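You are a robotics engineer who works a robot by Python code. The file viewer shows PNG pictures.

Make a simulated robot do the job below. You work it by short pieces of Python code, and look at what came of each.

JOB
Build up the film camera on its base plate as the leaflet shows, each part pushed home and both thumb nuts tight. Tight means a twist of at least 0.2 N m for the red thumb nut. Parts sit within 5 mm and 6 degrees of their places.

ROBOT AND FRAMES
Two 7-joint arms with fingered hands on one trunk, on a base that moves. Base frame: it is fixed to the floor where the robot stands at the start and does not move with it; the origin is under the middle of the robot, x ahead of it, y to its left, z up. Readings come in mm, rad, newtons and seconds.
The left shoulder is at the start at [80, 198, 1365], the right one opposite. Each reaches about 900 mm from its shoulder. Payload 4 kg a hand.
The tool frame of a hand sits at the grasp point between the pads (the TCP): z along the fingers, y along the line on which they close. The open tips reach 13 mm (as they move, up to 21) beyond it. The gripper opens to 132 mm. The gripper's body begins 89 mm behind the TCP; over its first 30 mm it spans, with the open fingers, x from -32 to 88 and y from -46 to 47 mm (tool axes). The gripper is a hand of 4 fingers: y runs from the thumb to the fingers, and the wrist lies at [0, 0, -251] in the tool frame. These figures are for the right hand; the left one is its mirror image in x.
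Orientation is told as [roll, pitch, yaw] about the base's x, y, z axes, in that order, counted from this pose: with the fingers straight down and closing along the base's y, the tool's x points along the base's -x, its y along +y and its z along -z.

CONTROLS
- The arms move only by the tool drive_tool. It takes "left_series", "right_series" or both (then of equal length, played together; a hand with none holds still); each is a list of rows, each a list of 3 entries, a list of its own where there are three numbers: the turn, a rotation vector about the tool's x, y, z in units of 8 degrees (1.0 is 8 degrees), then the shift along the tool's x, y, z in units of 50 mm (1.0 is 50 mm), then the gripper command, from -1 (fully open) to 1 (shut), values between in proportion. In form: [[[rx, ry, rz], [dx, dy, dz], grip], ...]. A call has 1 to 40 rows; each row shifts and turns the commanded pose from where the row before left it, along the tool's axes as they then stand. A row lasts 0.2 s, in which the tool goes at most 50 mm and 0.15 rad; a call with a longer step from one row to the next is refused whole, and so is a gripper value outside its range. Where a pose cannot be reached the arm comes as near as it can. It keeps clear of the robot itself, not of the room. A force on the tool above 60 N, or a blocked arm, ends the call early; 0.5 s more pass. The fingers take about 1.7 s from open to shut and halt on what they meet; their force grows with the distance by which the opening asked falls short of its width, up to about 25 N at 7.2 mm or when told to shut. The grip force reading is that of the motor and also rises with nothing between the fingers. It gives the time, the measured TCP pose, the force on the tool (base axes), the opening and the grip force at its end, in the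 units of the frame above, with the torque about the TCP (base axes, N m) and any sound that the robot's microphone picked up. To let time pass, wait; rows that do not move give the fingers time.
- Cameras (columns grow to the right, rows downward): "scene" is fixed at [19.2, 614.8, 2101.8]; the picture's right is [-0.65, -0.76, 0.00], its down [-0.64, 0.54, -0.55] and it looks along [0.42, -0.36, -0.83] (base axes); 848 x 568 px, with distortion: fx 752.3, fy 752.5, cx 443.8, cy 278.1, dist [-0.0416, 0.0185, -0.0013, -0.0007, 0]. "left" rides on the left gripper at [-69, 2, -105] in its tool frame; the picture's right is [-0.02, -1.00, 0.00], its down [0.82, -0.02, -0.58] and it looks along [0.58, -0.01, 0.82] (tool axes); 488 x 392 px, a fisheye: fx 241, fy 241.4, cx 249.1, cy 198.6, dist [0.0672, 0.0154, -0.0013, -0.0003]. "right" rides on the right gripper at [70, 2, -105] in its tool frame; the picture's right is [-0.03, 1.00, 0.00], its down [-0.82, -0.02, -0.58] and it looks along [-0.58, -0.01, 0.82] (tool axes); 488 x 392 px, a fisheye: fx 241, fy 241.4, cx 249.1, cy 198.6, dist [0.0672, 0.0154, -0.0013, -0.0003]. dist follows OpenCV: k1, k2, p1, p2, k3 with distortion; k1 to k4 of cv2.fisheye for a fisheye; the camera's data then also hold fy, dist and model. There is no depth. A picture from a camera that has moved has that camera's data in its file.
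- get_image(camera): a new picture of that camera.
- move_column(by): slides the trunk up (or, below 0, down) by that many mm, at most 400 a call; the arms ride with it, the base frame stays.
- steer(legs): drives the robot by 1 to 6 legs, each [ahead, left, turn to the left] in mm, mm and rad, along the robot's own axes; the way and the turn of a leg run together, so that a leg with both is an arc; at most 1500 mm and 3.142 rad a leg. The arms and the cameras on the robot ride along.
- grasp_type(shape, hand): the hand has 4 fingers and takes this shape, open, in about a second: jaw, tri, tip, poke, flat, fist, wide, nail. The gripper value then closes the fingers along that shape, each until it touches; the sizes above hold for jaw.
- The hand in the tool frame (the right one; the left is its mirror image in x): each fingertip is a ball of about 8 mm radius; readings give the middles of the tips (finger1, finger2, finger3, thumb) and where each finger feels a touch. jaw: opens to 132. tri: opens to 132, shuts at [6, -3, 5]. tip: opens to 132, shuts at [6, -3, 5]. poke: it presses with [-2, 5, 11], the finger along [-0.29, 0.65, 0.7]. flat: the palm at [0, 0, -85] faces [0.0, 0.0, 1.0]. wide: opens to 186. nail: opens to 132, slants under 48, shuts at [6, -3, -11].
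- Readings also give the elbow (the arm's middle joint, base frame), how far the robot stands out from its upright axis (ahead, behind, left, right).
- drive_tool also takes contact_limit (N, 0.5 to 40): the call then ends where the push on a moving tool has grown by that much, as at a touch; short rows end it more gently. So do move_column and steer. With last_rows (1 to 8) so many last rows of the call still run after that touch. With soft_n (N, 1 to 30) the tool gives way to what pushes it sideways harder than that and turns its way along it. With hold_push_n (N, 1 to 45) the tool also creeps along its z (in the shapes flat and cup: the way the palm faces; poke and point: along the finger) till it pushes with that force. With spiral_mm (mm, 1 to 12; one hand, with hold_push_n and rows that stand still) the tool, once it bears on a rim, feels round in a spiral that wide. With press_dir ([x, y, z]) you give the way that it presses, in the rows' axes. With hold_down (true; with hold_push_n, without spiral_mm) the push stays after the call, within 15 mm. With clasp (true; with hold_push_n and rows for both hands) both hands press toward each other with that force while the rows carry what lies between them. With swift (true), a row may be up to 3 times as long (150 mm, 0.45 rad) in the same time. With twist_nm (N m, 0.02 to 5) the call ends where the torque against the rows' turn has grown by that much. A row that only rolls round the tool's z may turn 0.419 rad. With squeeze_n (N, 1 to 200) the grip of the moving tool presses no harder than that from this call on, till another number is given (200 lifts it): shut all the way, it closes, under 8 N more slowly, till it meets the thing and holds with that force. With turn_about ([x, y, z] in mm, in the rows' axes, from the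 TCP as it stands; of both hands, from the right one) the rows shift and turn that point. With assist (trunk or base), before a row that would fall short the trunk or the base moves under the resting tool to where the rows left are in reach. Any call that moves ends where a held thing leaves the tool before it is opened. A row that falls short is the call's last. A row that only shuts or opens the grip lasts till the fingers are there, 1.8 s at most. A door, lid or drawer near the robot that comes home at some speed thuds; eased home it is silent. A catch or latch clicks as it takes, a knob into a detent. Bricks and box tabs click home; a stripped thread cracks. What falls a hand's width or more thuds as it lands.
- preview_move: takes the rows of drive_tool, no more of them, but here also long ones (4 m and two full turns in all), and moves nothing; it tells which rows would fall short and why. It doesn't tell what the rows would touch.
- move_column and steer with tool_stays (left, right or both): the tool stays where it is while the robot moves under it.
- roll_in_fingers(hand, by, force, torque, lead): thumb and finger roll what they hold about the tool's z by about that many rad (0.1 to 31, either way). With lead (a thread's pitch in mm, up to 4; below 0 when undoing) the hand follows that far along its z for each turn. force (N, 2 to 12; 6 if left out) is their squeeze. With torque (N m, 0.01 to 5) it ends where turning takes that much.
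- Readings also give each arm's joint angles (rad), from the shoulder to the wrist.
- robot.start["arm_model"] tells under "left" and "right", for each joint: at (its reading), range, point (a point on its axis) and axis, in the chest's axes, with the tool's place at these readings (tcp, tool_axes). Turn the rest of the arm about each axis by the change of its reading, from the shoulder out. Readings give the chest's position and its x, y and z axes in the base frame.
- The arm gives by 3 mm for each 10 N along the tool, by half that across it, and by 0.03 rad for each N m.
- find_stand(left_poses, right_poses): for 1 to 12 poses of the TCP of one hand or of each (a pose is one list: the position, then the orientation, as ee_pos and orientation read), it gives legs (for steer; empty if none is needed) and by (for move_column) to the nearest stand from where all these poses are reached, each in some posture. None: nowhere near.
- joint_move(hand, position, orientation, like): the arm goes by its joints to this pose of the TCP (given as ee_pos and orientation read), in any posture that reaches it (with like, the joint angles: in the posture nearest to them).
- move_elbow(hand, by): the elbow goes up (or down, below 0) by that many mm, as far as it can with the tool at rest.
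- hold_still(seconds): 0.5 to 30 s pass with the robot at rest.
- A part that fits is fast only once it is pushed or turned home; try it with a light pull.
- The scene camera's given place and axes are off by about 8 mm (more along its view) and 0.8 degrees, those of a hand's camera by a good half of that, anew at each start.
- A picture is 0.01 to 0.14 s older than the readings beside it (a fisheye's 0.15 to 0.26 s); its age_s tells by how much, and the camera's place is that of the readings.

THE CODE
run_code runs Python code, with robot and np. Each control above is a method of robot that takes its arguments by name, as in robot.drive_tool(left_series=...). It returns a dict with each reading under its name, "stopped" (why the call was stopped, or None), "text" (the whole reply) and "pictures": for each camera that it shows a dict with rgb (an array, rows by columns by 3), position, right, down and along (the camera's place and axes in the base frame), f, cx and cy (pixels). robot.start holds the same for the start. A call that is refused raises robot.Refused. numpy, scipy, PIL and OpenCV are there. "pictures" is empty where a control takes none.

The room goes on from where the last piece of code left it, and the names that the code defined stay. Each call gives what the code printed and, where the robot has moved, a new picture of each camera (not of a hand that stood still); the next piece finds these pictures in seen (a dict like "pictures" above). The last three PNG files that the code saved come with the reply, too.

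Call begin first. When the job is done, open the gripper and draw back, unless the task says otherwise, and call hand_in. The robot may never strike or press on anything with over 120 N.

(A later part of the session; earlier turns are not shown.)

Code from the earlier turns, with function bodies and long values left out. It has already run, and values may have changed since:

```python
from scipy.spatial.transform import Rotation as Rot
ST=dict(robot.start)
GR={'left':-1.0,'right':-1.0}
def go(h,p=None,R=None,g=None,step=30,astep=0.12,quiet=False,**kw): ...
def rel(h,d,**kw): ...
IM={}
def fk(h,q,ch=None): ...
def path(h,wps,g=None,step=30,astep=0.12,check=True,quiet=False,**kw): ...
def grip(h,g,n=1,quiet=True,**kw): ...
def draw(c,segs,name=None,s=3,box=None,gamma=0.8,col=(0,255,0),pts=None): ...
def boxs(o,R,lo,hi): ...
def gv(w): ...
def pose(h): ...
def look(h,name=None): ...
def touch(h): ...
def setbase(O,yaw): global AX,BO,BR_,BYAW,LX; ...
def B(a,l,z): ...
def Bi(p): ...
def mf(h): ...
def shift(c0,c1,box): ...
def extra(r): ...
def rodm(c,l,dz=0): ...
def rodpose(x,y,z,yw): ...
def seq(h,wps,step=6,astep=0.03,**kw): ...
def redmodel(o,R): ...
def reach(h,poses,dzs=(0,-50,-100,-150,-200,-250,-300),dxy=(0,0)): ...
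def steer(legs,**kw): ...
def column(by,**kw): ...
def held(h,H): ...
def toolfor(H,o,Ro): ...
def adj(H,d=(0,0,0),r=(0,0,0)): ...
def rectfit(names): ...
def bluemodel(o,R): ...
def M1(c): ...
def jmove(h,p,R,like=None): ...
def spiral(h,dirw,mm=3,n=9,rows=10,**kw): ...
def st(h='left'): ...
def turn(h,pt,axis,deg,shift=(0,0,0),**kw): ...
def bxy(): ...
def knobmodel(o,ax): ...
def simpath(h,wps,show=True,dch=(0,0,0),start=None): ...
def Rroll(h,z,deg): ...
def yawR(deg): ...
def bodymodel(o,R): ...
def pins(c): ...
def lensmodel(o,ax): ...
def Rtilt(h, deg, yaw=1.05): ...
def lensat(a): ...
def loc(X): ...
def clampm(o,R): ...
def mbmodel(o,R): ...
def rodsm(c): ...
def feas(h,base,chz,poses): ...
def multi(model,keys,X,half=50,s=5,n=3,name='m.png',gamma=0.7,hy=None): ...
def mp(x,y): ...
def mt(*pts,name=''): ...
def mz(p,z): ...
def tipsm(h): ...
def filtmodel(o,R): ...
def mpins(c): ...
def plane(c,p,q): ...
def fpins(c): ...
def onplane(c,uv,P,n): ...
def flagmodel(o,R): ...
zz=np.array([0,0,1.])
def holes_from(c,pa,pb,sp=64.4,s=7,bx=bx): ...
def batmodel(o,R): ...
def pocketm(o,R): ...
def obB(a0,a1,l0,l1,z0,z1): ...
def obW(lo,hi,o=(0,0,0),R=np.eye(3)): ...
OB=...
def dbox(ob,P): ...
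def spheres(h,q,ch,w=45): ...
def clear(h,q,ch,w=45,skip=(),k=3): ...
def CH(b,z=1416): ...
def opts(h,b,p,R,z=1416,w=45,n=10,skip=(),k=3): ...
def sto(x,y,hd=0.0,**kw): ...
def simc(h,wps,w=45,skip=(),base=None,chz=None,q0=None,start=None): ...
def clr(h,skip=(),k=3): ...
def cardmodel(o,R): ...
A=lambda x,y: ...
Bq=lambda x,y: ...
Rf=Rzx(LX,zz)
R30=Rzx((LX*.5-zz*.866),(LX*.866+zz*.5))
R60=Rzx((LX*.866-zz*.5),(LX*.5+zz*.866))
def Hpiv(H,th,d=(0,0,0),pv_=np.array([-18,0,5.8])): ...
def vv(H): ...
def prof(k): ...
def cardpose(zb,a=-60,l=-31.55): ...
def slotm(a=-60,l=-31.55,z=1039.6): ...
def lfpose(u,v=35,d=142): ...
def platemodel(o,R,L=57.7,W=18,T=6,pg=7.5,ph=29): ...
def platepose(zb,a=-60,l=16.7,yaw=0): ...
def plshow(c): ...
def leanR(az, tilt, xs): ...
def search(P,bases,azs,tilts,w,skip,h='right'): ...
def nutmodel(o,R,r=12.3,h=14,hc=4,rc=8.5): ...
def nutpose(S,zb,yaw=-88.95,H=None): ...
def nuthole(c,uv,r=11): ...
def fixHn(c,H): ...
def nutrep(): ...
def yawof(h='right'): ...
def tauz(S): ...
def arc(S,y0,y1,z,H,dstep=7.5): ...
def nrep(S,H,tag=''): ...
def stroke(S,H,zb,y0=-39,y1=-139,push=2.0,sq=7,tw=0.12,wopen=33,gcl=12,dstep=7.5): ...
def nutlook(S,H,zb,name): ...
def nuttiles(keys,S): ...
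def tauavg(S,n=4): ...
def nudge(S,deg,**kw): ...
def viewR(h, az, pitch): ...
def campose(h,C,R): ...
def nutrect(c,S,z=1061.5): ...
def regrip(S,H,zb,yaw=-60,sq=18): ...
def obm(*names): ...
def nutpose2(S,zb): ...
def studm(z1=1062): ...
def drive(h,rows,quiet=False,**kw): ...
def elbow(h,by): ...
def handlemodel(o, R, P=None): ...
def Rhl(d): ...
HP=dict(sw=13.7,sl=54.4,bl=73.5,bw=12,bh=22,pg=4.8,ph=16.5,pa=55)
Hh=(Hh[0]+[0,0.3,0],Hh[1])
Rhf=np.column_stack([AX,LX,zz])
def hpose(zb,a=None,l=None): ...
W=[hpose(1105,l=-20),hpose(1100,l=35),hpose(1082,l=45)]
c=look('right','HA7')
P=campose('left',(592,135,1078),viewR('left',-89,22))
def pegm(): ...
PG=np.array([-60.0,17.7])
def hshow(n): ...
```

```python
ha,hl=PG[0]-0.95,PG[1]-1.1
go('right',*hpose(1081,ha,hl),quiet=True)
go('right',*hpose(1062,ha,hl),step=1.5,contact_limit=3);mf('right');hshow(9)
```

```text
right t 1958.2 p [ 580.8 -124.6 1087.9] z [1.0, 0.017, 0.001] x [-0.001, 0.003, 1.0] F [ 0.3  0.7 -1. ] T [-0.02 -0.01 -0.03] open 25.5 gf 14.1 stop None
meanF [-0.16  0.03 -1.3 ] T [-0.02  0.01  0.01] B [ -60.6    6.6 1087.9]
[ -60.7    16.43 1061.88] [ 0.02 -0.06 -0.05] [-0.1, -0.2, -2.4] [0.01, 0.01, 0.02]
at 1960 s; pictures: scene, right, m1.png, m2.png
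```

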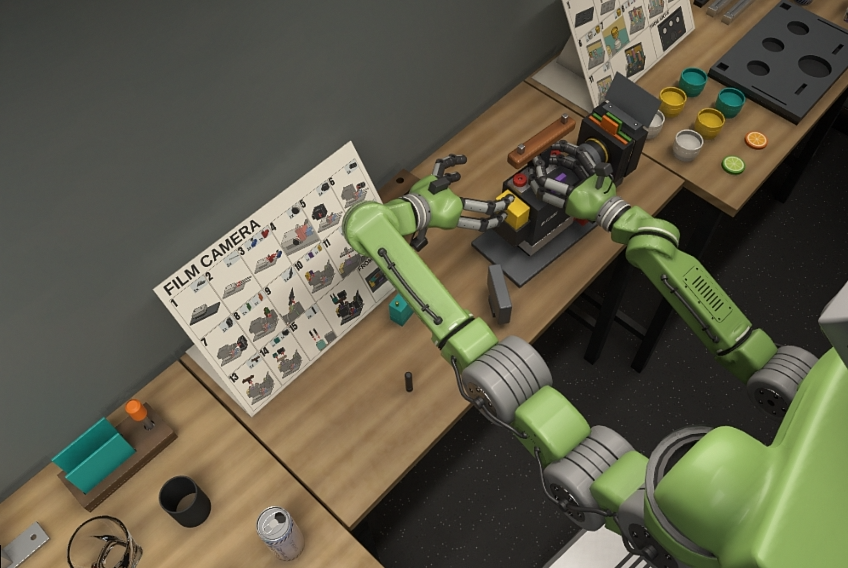

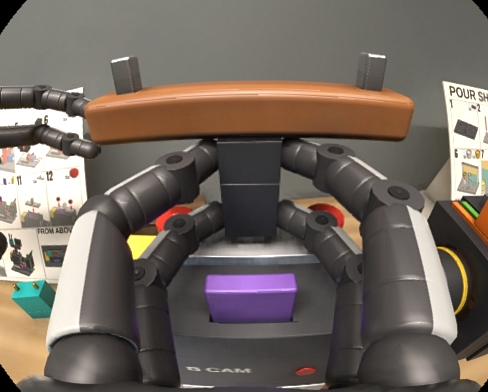

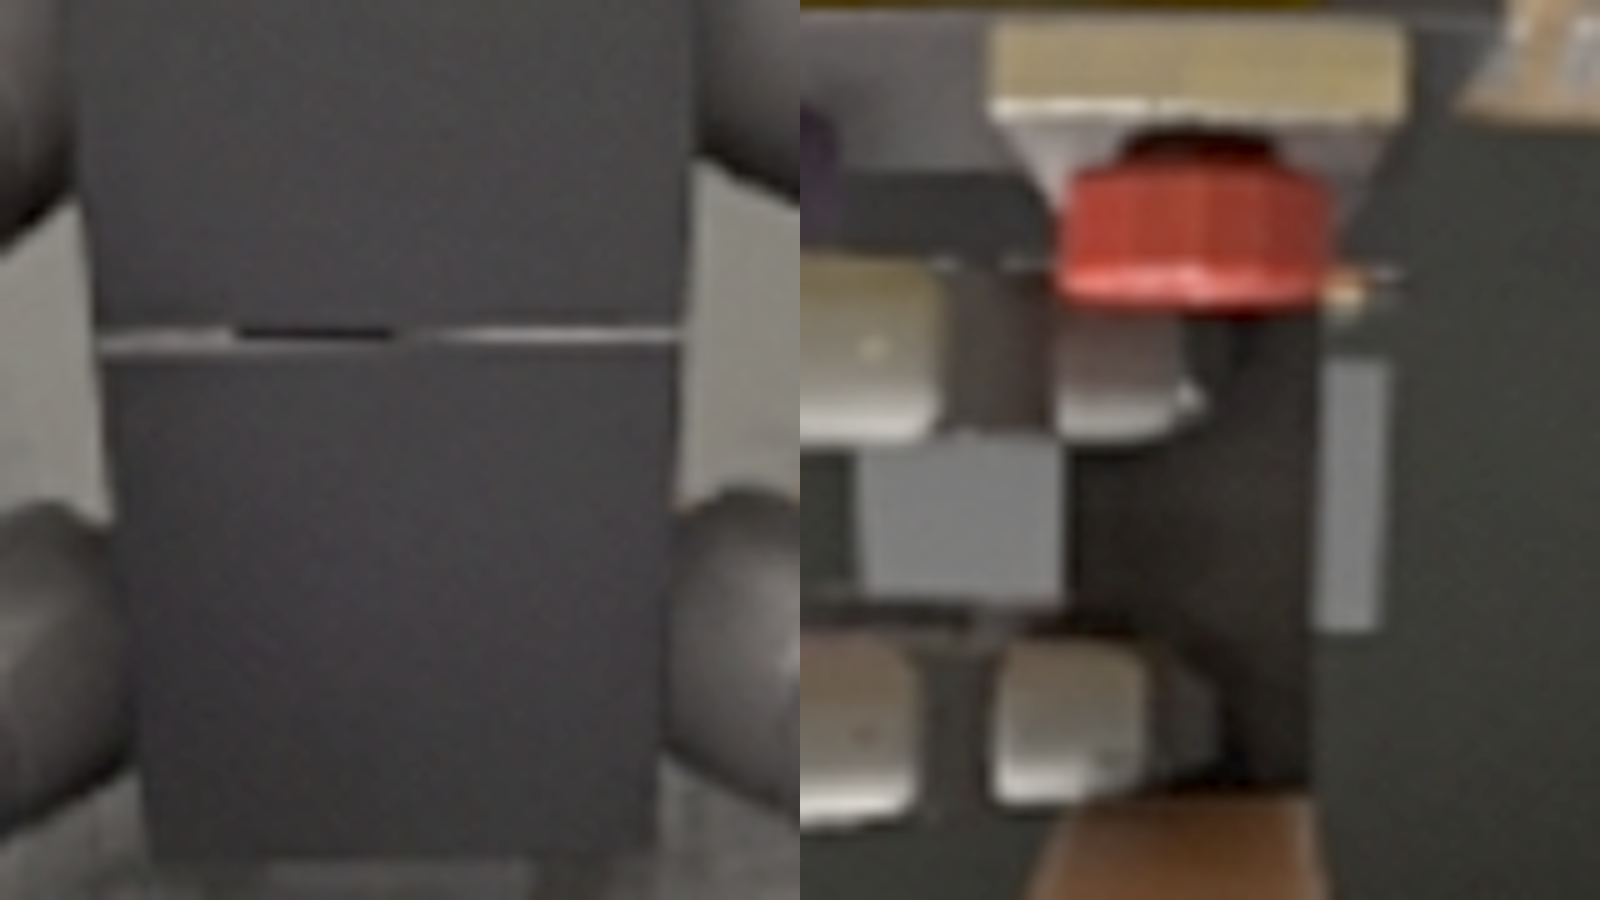

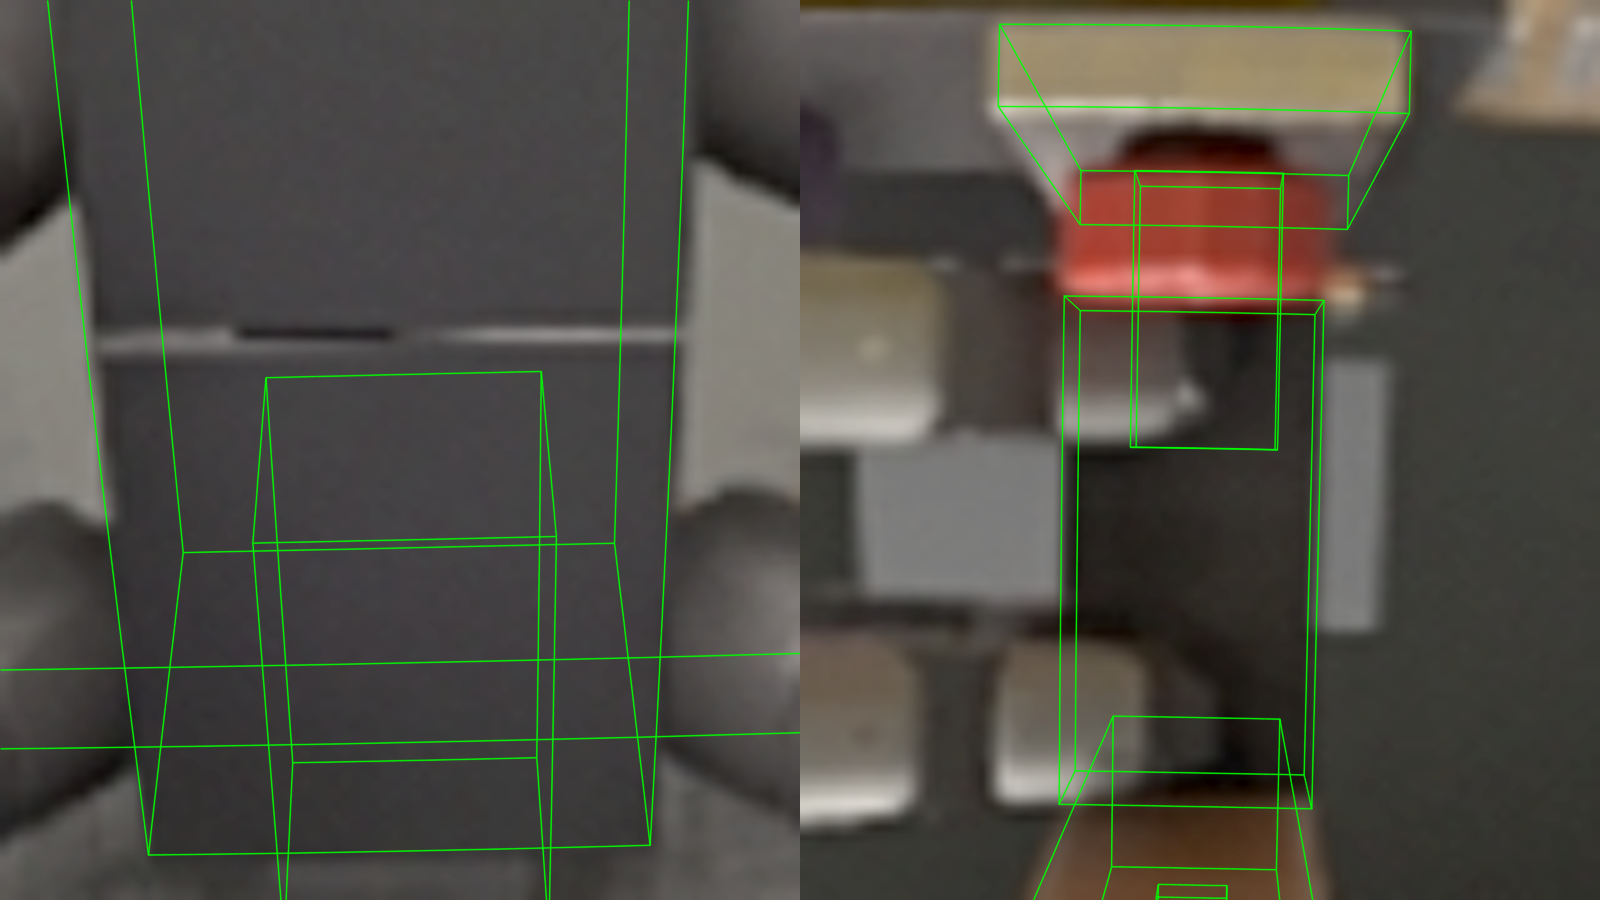

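```python
def hrep(): o,Ro=held('right',Hh);print(np.round(Bi(o),2),touch('right'))
go('right',*hpose(1044,ha,hl),step=1.5,contact_limit=3);mf('right');hrep()
go('right',*hpose(1042,ha,hl),step=1,contact_limit=8);mf('right');hrep()
c=look('right','HA10');cl=look('left','HL10');M=pegm()+handlemodel(*held('right',Hh))
multi(M,[c,cl],B(PG[0],PG[1],1070),half=70,hy=70,s=6,n=2)
```

```text
right t 1962.4 p [ 581.1 -126.  1074.9] z [1.0, 0.016, 0.003] x [-0.004, 0.008, 1.0] F [ 1.1  0.4 -0.1] T [-0.01  0.02 -0.01] open 25.0 gf 14.3 stop stopped in row 11 (right hand): the force on the tool changed by as much as was asked; the commanded pose now lies on the row's line, as far along as the tool got
meanF [0.45 0.42 0.93] T [ 0.   -0.05  0.01] B [ -59.2    6.9 1074.9]
[ -59.24   16.83 1048.97] {'right_touch': [[19.7, 14.0, 5.2], [-17.3, 13.0, 4.8], [-19.2, -14.5, 5.3], [19.3, -14.2, 3.7]]}
right t 1965.2 p [ 580.4 -125.9 1074.2] z [1.0, 0.015, 0.007] x [-0.007, -0.0, 1.0] F [0.6 0.2 1.5] T [ 0.    0.01 -0.04] open 24.6 gf 13.8 stop stopped in row 8 (right hand): the force on the tool changed by as much as was asked; the commanded pose now lies on the row's line, as far along as the tool got
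meanF [ 0.59 -0.22  0.96] T [-0.06 -0.02  0.01] B [ -59.3    6.2 1074.2]
[ -59.57   16.22 1048.3 ] {'right_touch': [[17.6, 14.4, 4.8], [-18.0, 14.0, 5.5], [-17.3, -14.2, 4.7], [17.7, -14.2, 4.9]]}
at 1967 s; pictures: scene, right, m.png
```

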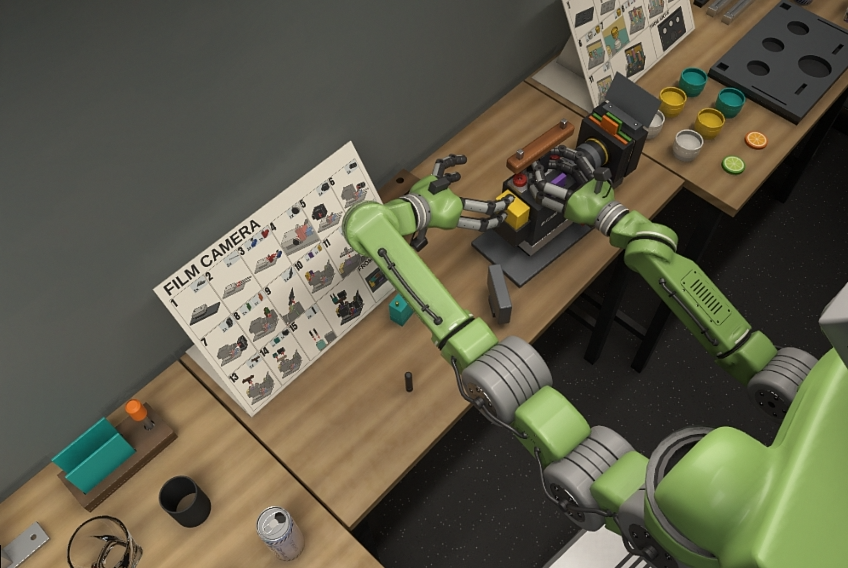

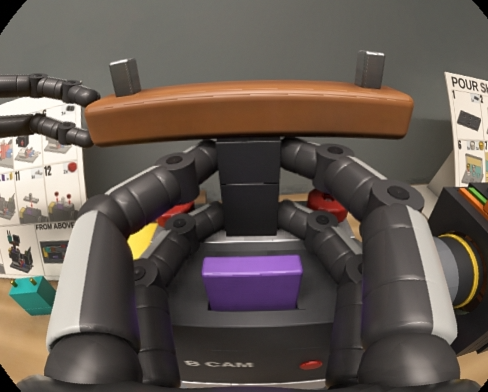

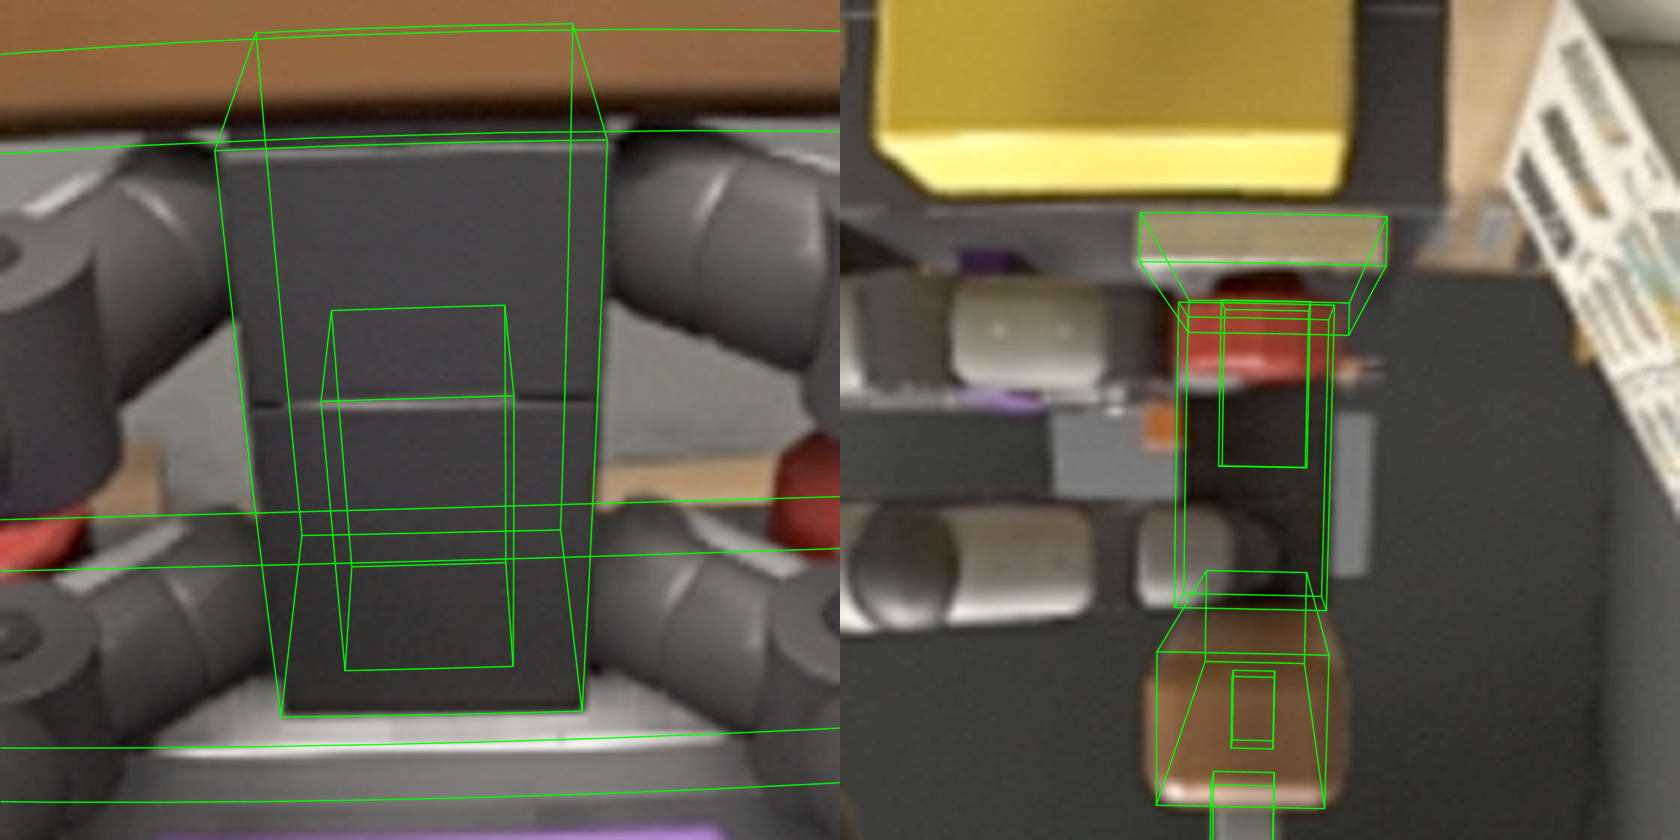

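```python
p,R=pose('right');go('right',p+[0,0,0.8],R,quiet=True)
grip('right',gv(31),3,squeeze_n=200);mf('right');print(touch('right'))
rel('right',-LX*15,step=4,contact_limit=3);grip('right',gv(44),2);print(touch('right'))
rel('right',-LX*10,step=4,contact_limit=3);grip('right',gv(64),2);rel('right',-LX*15+zz*14,step=6,contact_limit=3)
Ohf=B(-60.2,16.8,1047.8);HP['bw']=13
c=look('right','HA11');cl=look('left','HL11');M=pegm()+handlemodel(Ohf,Rhf)
multi(M,[c,cl],B(PG[0],PG[1],1080),half=70,hy=80,s=6,n=2)
OB['stem']=obB(-74,-46,3,31,1047,1103);OB['bar']=obB(-134,14,3,31,1102,1125);OB['pegR']=obB(-120,-110,12,22,1125,1141);OB['pegF']=obB(-10,0,12,22,1125,1141);del OB['peg']
```

```text
meanF [ 0.17  0.1  -0.31] T [-0.02  0.04 -0.01] B [ -59.2    6.  1074.7]
{}
right t 1970.2 p [ 565.8 -126.3 1074.7] z [1.0, 0.013, -0.0] x [0.0, -0.006, 1.0] F [ 0.3  0.5 -0.7] T [ 0.01  0.01 -0.01] open 29.4 gf 0.0 stop None
{}
right t 1972.1 p [ 555.8 -126.5 1074.8] z [1.0, 0.013, -0.001] x [0.001, -0.007, 1.0] F [-0.4  0.6 -0.1] T [-0.02  0.02  0.01] open 43.6 gf 0.1 stop None
right t 1974.5 p [ 540.7 -126.7 1088.9] z [1.0, 0.014, -0.001] x [0.001, -0.006, 1.0] F [ 0.2  0.7 -0.3] T [0.   0.02 0.02] open 64.0 gf 0.0 stop None
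at 1975 s; pictures: scene, right, m.png
```

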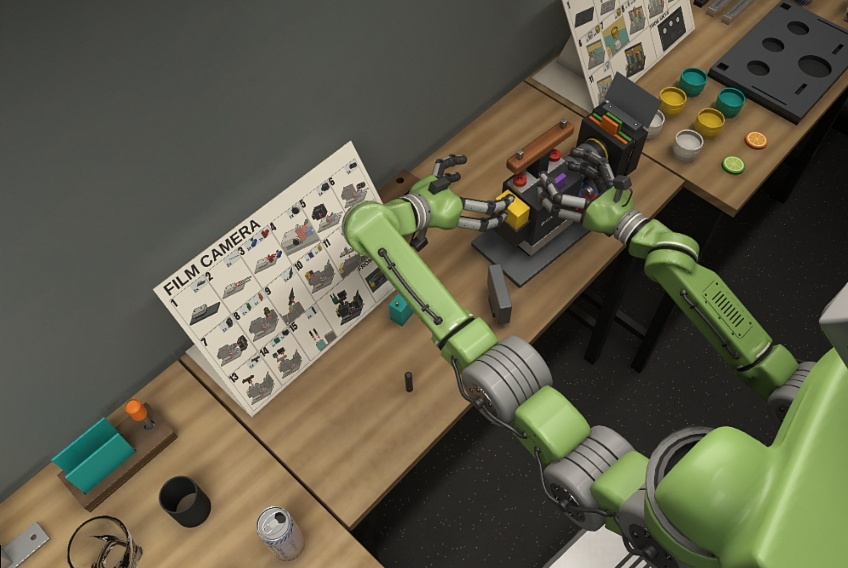

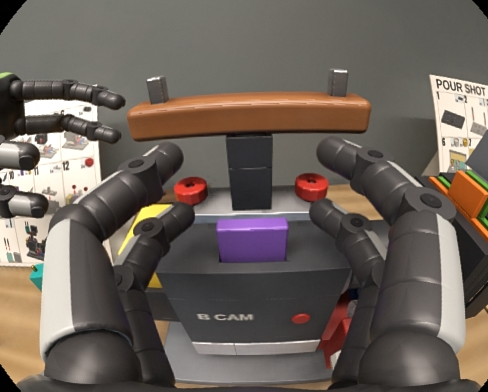

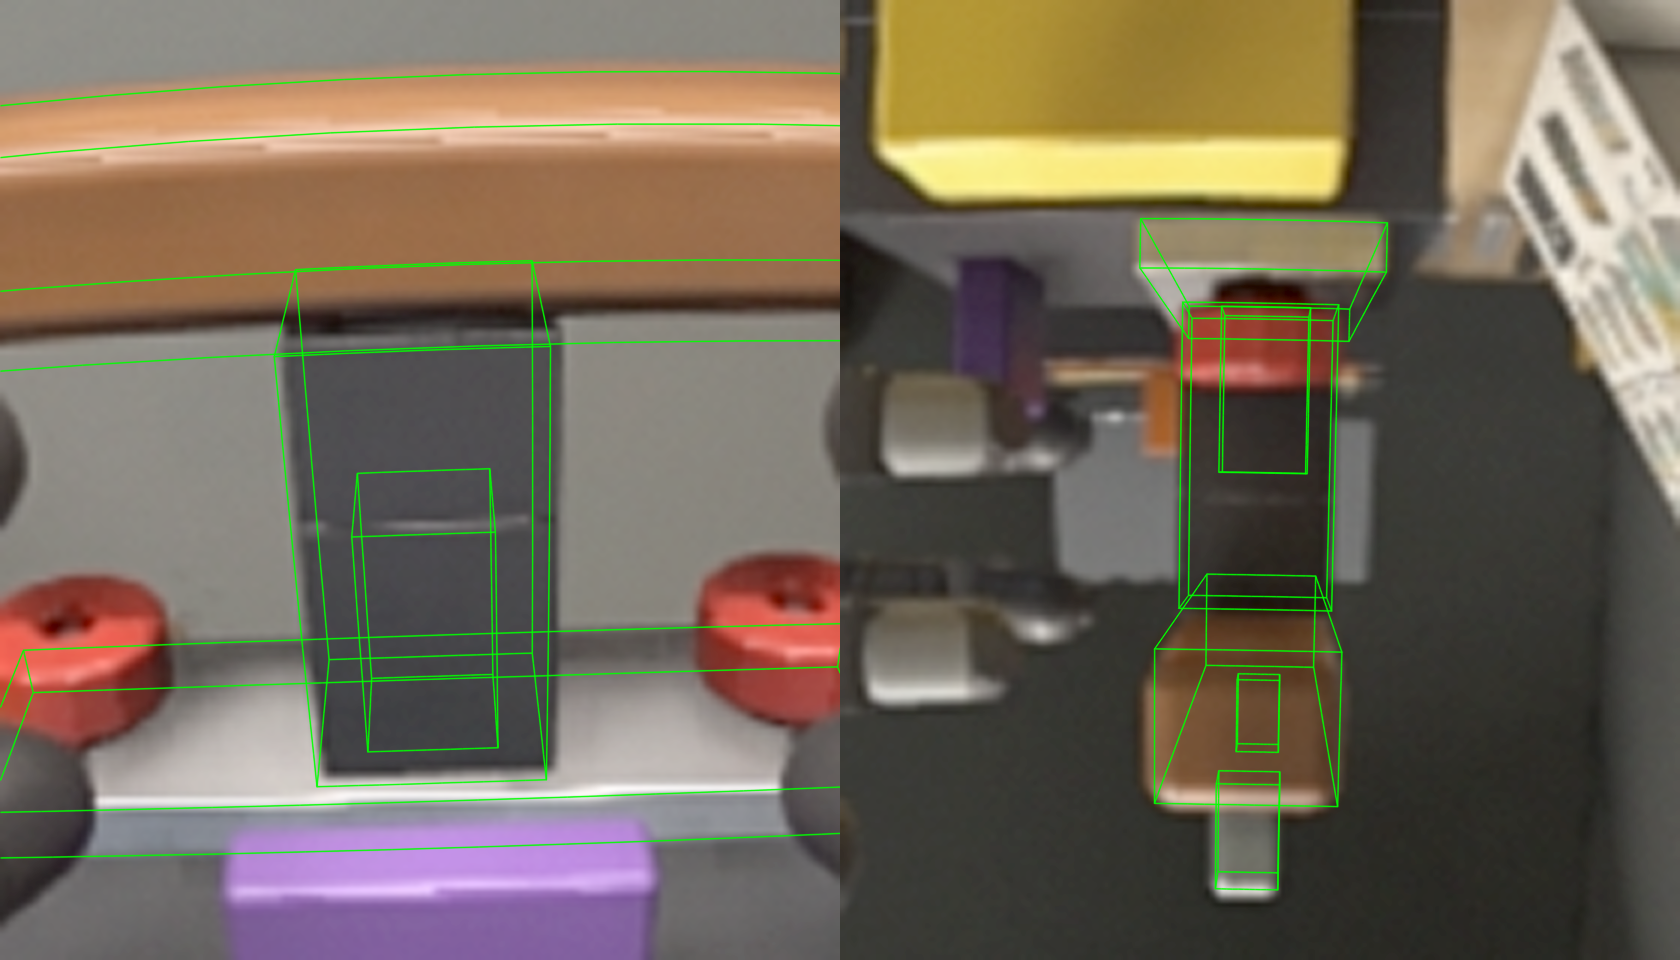

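```python
path('left',[(pose('left')[0]+[-10,110,20],None)],quiet=True)
pb=B(-60.2,16.8,1124.5+8)-R30@[-18,0,5]
W=[(B(-60,-50,1110),Rf),(B(-60,-50,1165),R60),(pb+[0,0,35],R30),(pb+[0,0,10],R30)];simc('right',W,10)
path('right',W[:2],quiet=True);path('right',W[2:],g=gv(1),step=15,quiet=True);clr('right')
go('right',pb+[0,0,-6],R30,step=2,contact_limit=3);mf('right');print(touch('right'));z0=pose('right')[0][2]
p,R=pose('right');grip('right',GR['right'],6,hold_push_n=12,press_dir=(R.T@-zz).tolist());mf('right');print(pose('right')[0][2]-z0,touch('right'))
look('left','HL12');rel('right',[0,0,40],step=10);look('left','HL13')
multi(handlemodel(Ohf,Rhf),['HL12','HL13'],B(PG[0],PG[1],1100),half=50,hy=70,s=7,n=2)
```

```text
[-0.03 -0.83  1.25  1.57  0.11 -0.49  1.71] err 0.0 m6 0.46 [(7, 'card', 'f-18tip'), (14, 'card', 'f-18'), (32, 'bar', 'f+18tip')]
[-0.03 -0.54  1.63  1.35  0.5  -1.67  2.08] err 0.0 m6 0.77 [(33, 'card', 'f-18tip'), (40, 'bar', 'f+18tip'), (41, 'card', 'f-18')]
[-0.03  0.52  1.44  0.35  0.79 -2.23  2.37] err 0.0 m6 1.89 [(29, 'bar', 'f-18tip'), (36, 'pegR', 'f-18tip'), (37, 'pegF', 'f-18tip')]
[-0.03  0.44  1.44  0.4   0.76 -2.18  2.34] err 0.0 m6 2.18 [(9, 'bar', 'f-18tip'), (23, 'pegF', 'f-18'), (23, 'pegR', 'f-18')]
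right [-0.03  0.41  1.36  0.55  0.81 -2.25  2.38] [(12, 'bar', 'f-18tip'), (25, 'pegR', 'f-18'), (26, 'bar', 'f-18')]
right t 1982.4 p [ 604.9 -123.7 1148.8] z [0.502, 0.008, -0.865] x [0.865, 0.021, 0.502] F [-0.2  1.   0. ] T [ 0.01  0.01 -0.07] open 0.0 gf 24.9 stop stopped in row 7 (right hand): the force on the tool changed by as much as was asked; the commanded pose now lies on the row's line, as far along as the tool got
meanF [ 0.07 -0.07  0.05] T [-0.03  0.01  0.02] B [ -61.    30.7 1148.8]
{}
meanF [ 1.38 -0.61 12.28] T [-0.02  0.1  -0.01] B [ -61.1   28.7 1148.3]
-0.447845649660394 {}
right t 1986.4 p [ 604.4 -125.  1181.4] z [0.499, 0.008, -0.867] x [0.866, 0.021, 0.499] F [-0.2 -0.5 -0.3] T [-0.02  0.01 -0.01] open 0.0 gf 25.1 stop None
at 1987 s; pictures: scene, right, left, m.png
```

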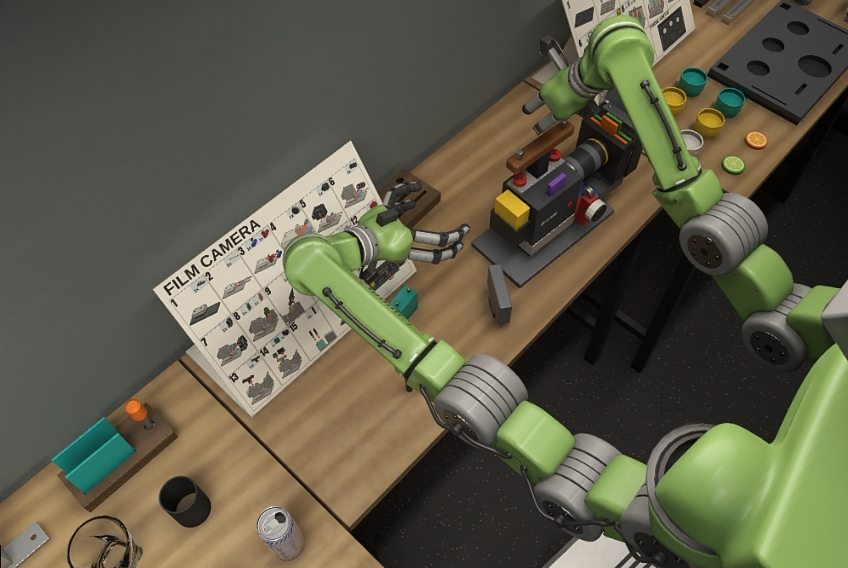

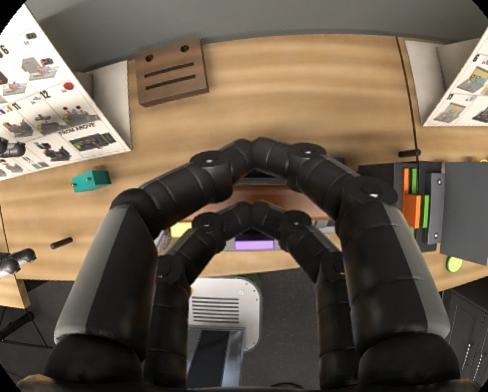

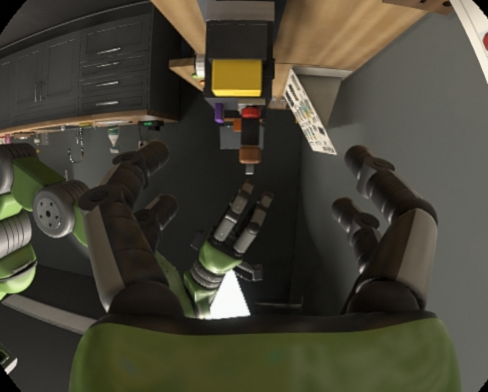

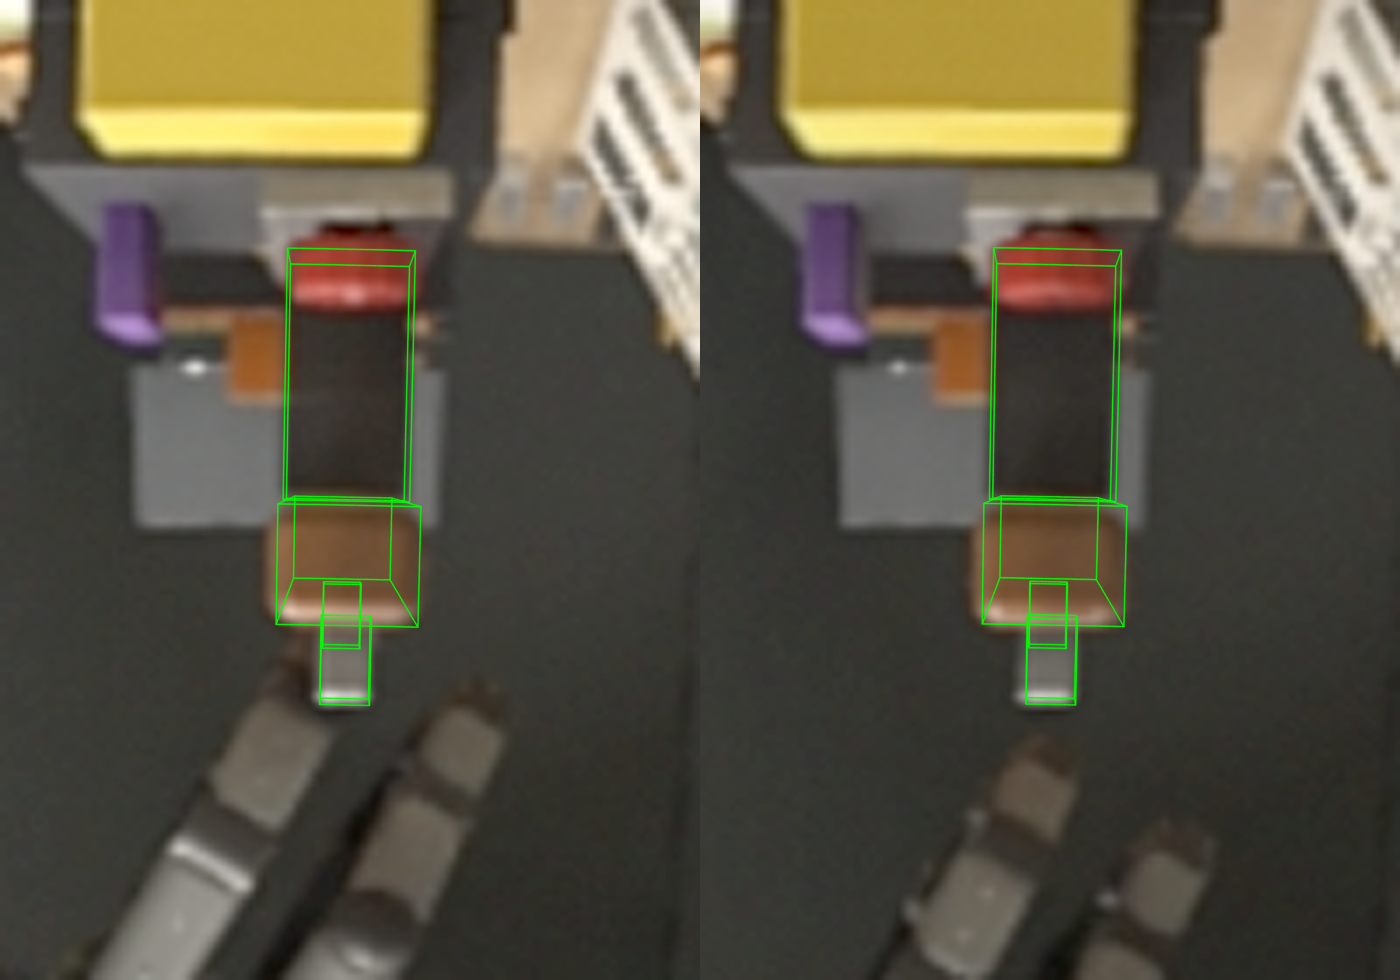

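```python
import inspect
from PIL import Image
for k in ['LB0','LB1','LB2','LB3','LB4']:
    print(k, IM[k]['rgb'].shape)
import cv2
def save(arr,name,s=2,gamma=1.0):
    a=(255*(arr/255.)**gamma).astype(np.uint8)
    a=cv2.resize(a,None,fx=s,fy=s,interpolation=cv2.INTER_CUBIC)
    Image.fromarray(a).save(name)
save(IM['LB2']['rgb'],'a.png',3)
save(IM['LB3']['rgb'],'b.png',3)
save(IM['LB4']['rgb'],'c.png',3)
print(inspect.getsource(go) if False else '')
print(OB['teal'],OB['mon'],OB['ant1'],OB['ant2'],OB['pegR'],OB['pegF'])
```

```text
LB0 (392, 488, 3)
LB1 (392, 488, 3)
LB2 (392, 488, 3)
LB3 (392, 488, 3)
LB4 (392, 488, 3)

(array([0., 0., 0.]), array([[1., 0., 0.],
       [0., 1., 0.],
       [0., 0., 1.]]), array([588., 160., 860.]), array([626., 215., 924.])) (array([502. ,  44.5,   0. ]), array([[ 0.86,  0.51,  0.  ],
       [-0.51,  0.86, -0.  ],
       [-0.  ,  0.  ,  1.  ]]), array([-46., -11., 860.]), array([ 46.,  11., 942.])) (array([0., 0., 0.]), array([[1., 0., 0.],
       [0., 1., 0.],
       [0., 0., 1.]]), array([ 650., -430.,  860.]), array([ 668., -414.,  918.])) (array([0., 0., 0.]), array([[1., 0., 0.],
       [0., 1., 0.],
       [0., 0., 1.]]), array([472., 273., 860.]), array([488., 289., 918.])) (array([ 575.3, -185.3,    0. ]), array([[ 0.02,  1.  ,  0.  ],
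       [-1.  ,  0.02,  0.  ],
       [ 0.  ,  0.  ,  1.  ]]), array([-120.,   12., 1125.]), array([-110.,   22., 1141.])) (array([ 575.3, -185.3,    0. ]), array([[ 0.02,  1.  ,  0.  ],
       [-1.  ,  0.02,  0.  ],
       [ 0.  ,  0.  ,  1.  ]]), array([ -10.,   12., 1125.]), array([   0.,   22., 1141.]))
at 1987 s; pictures: a.png, b.png, c.png
```

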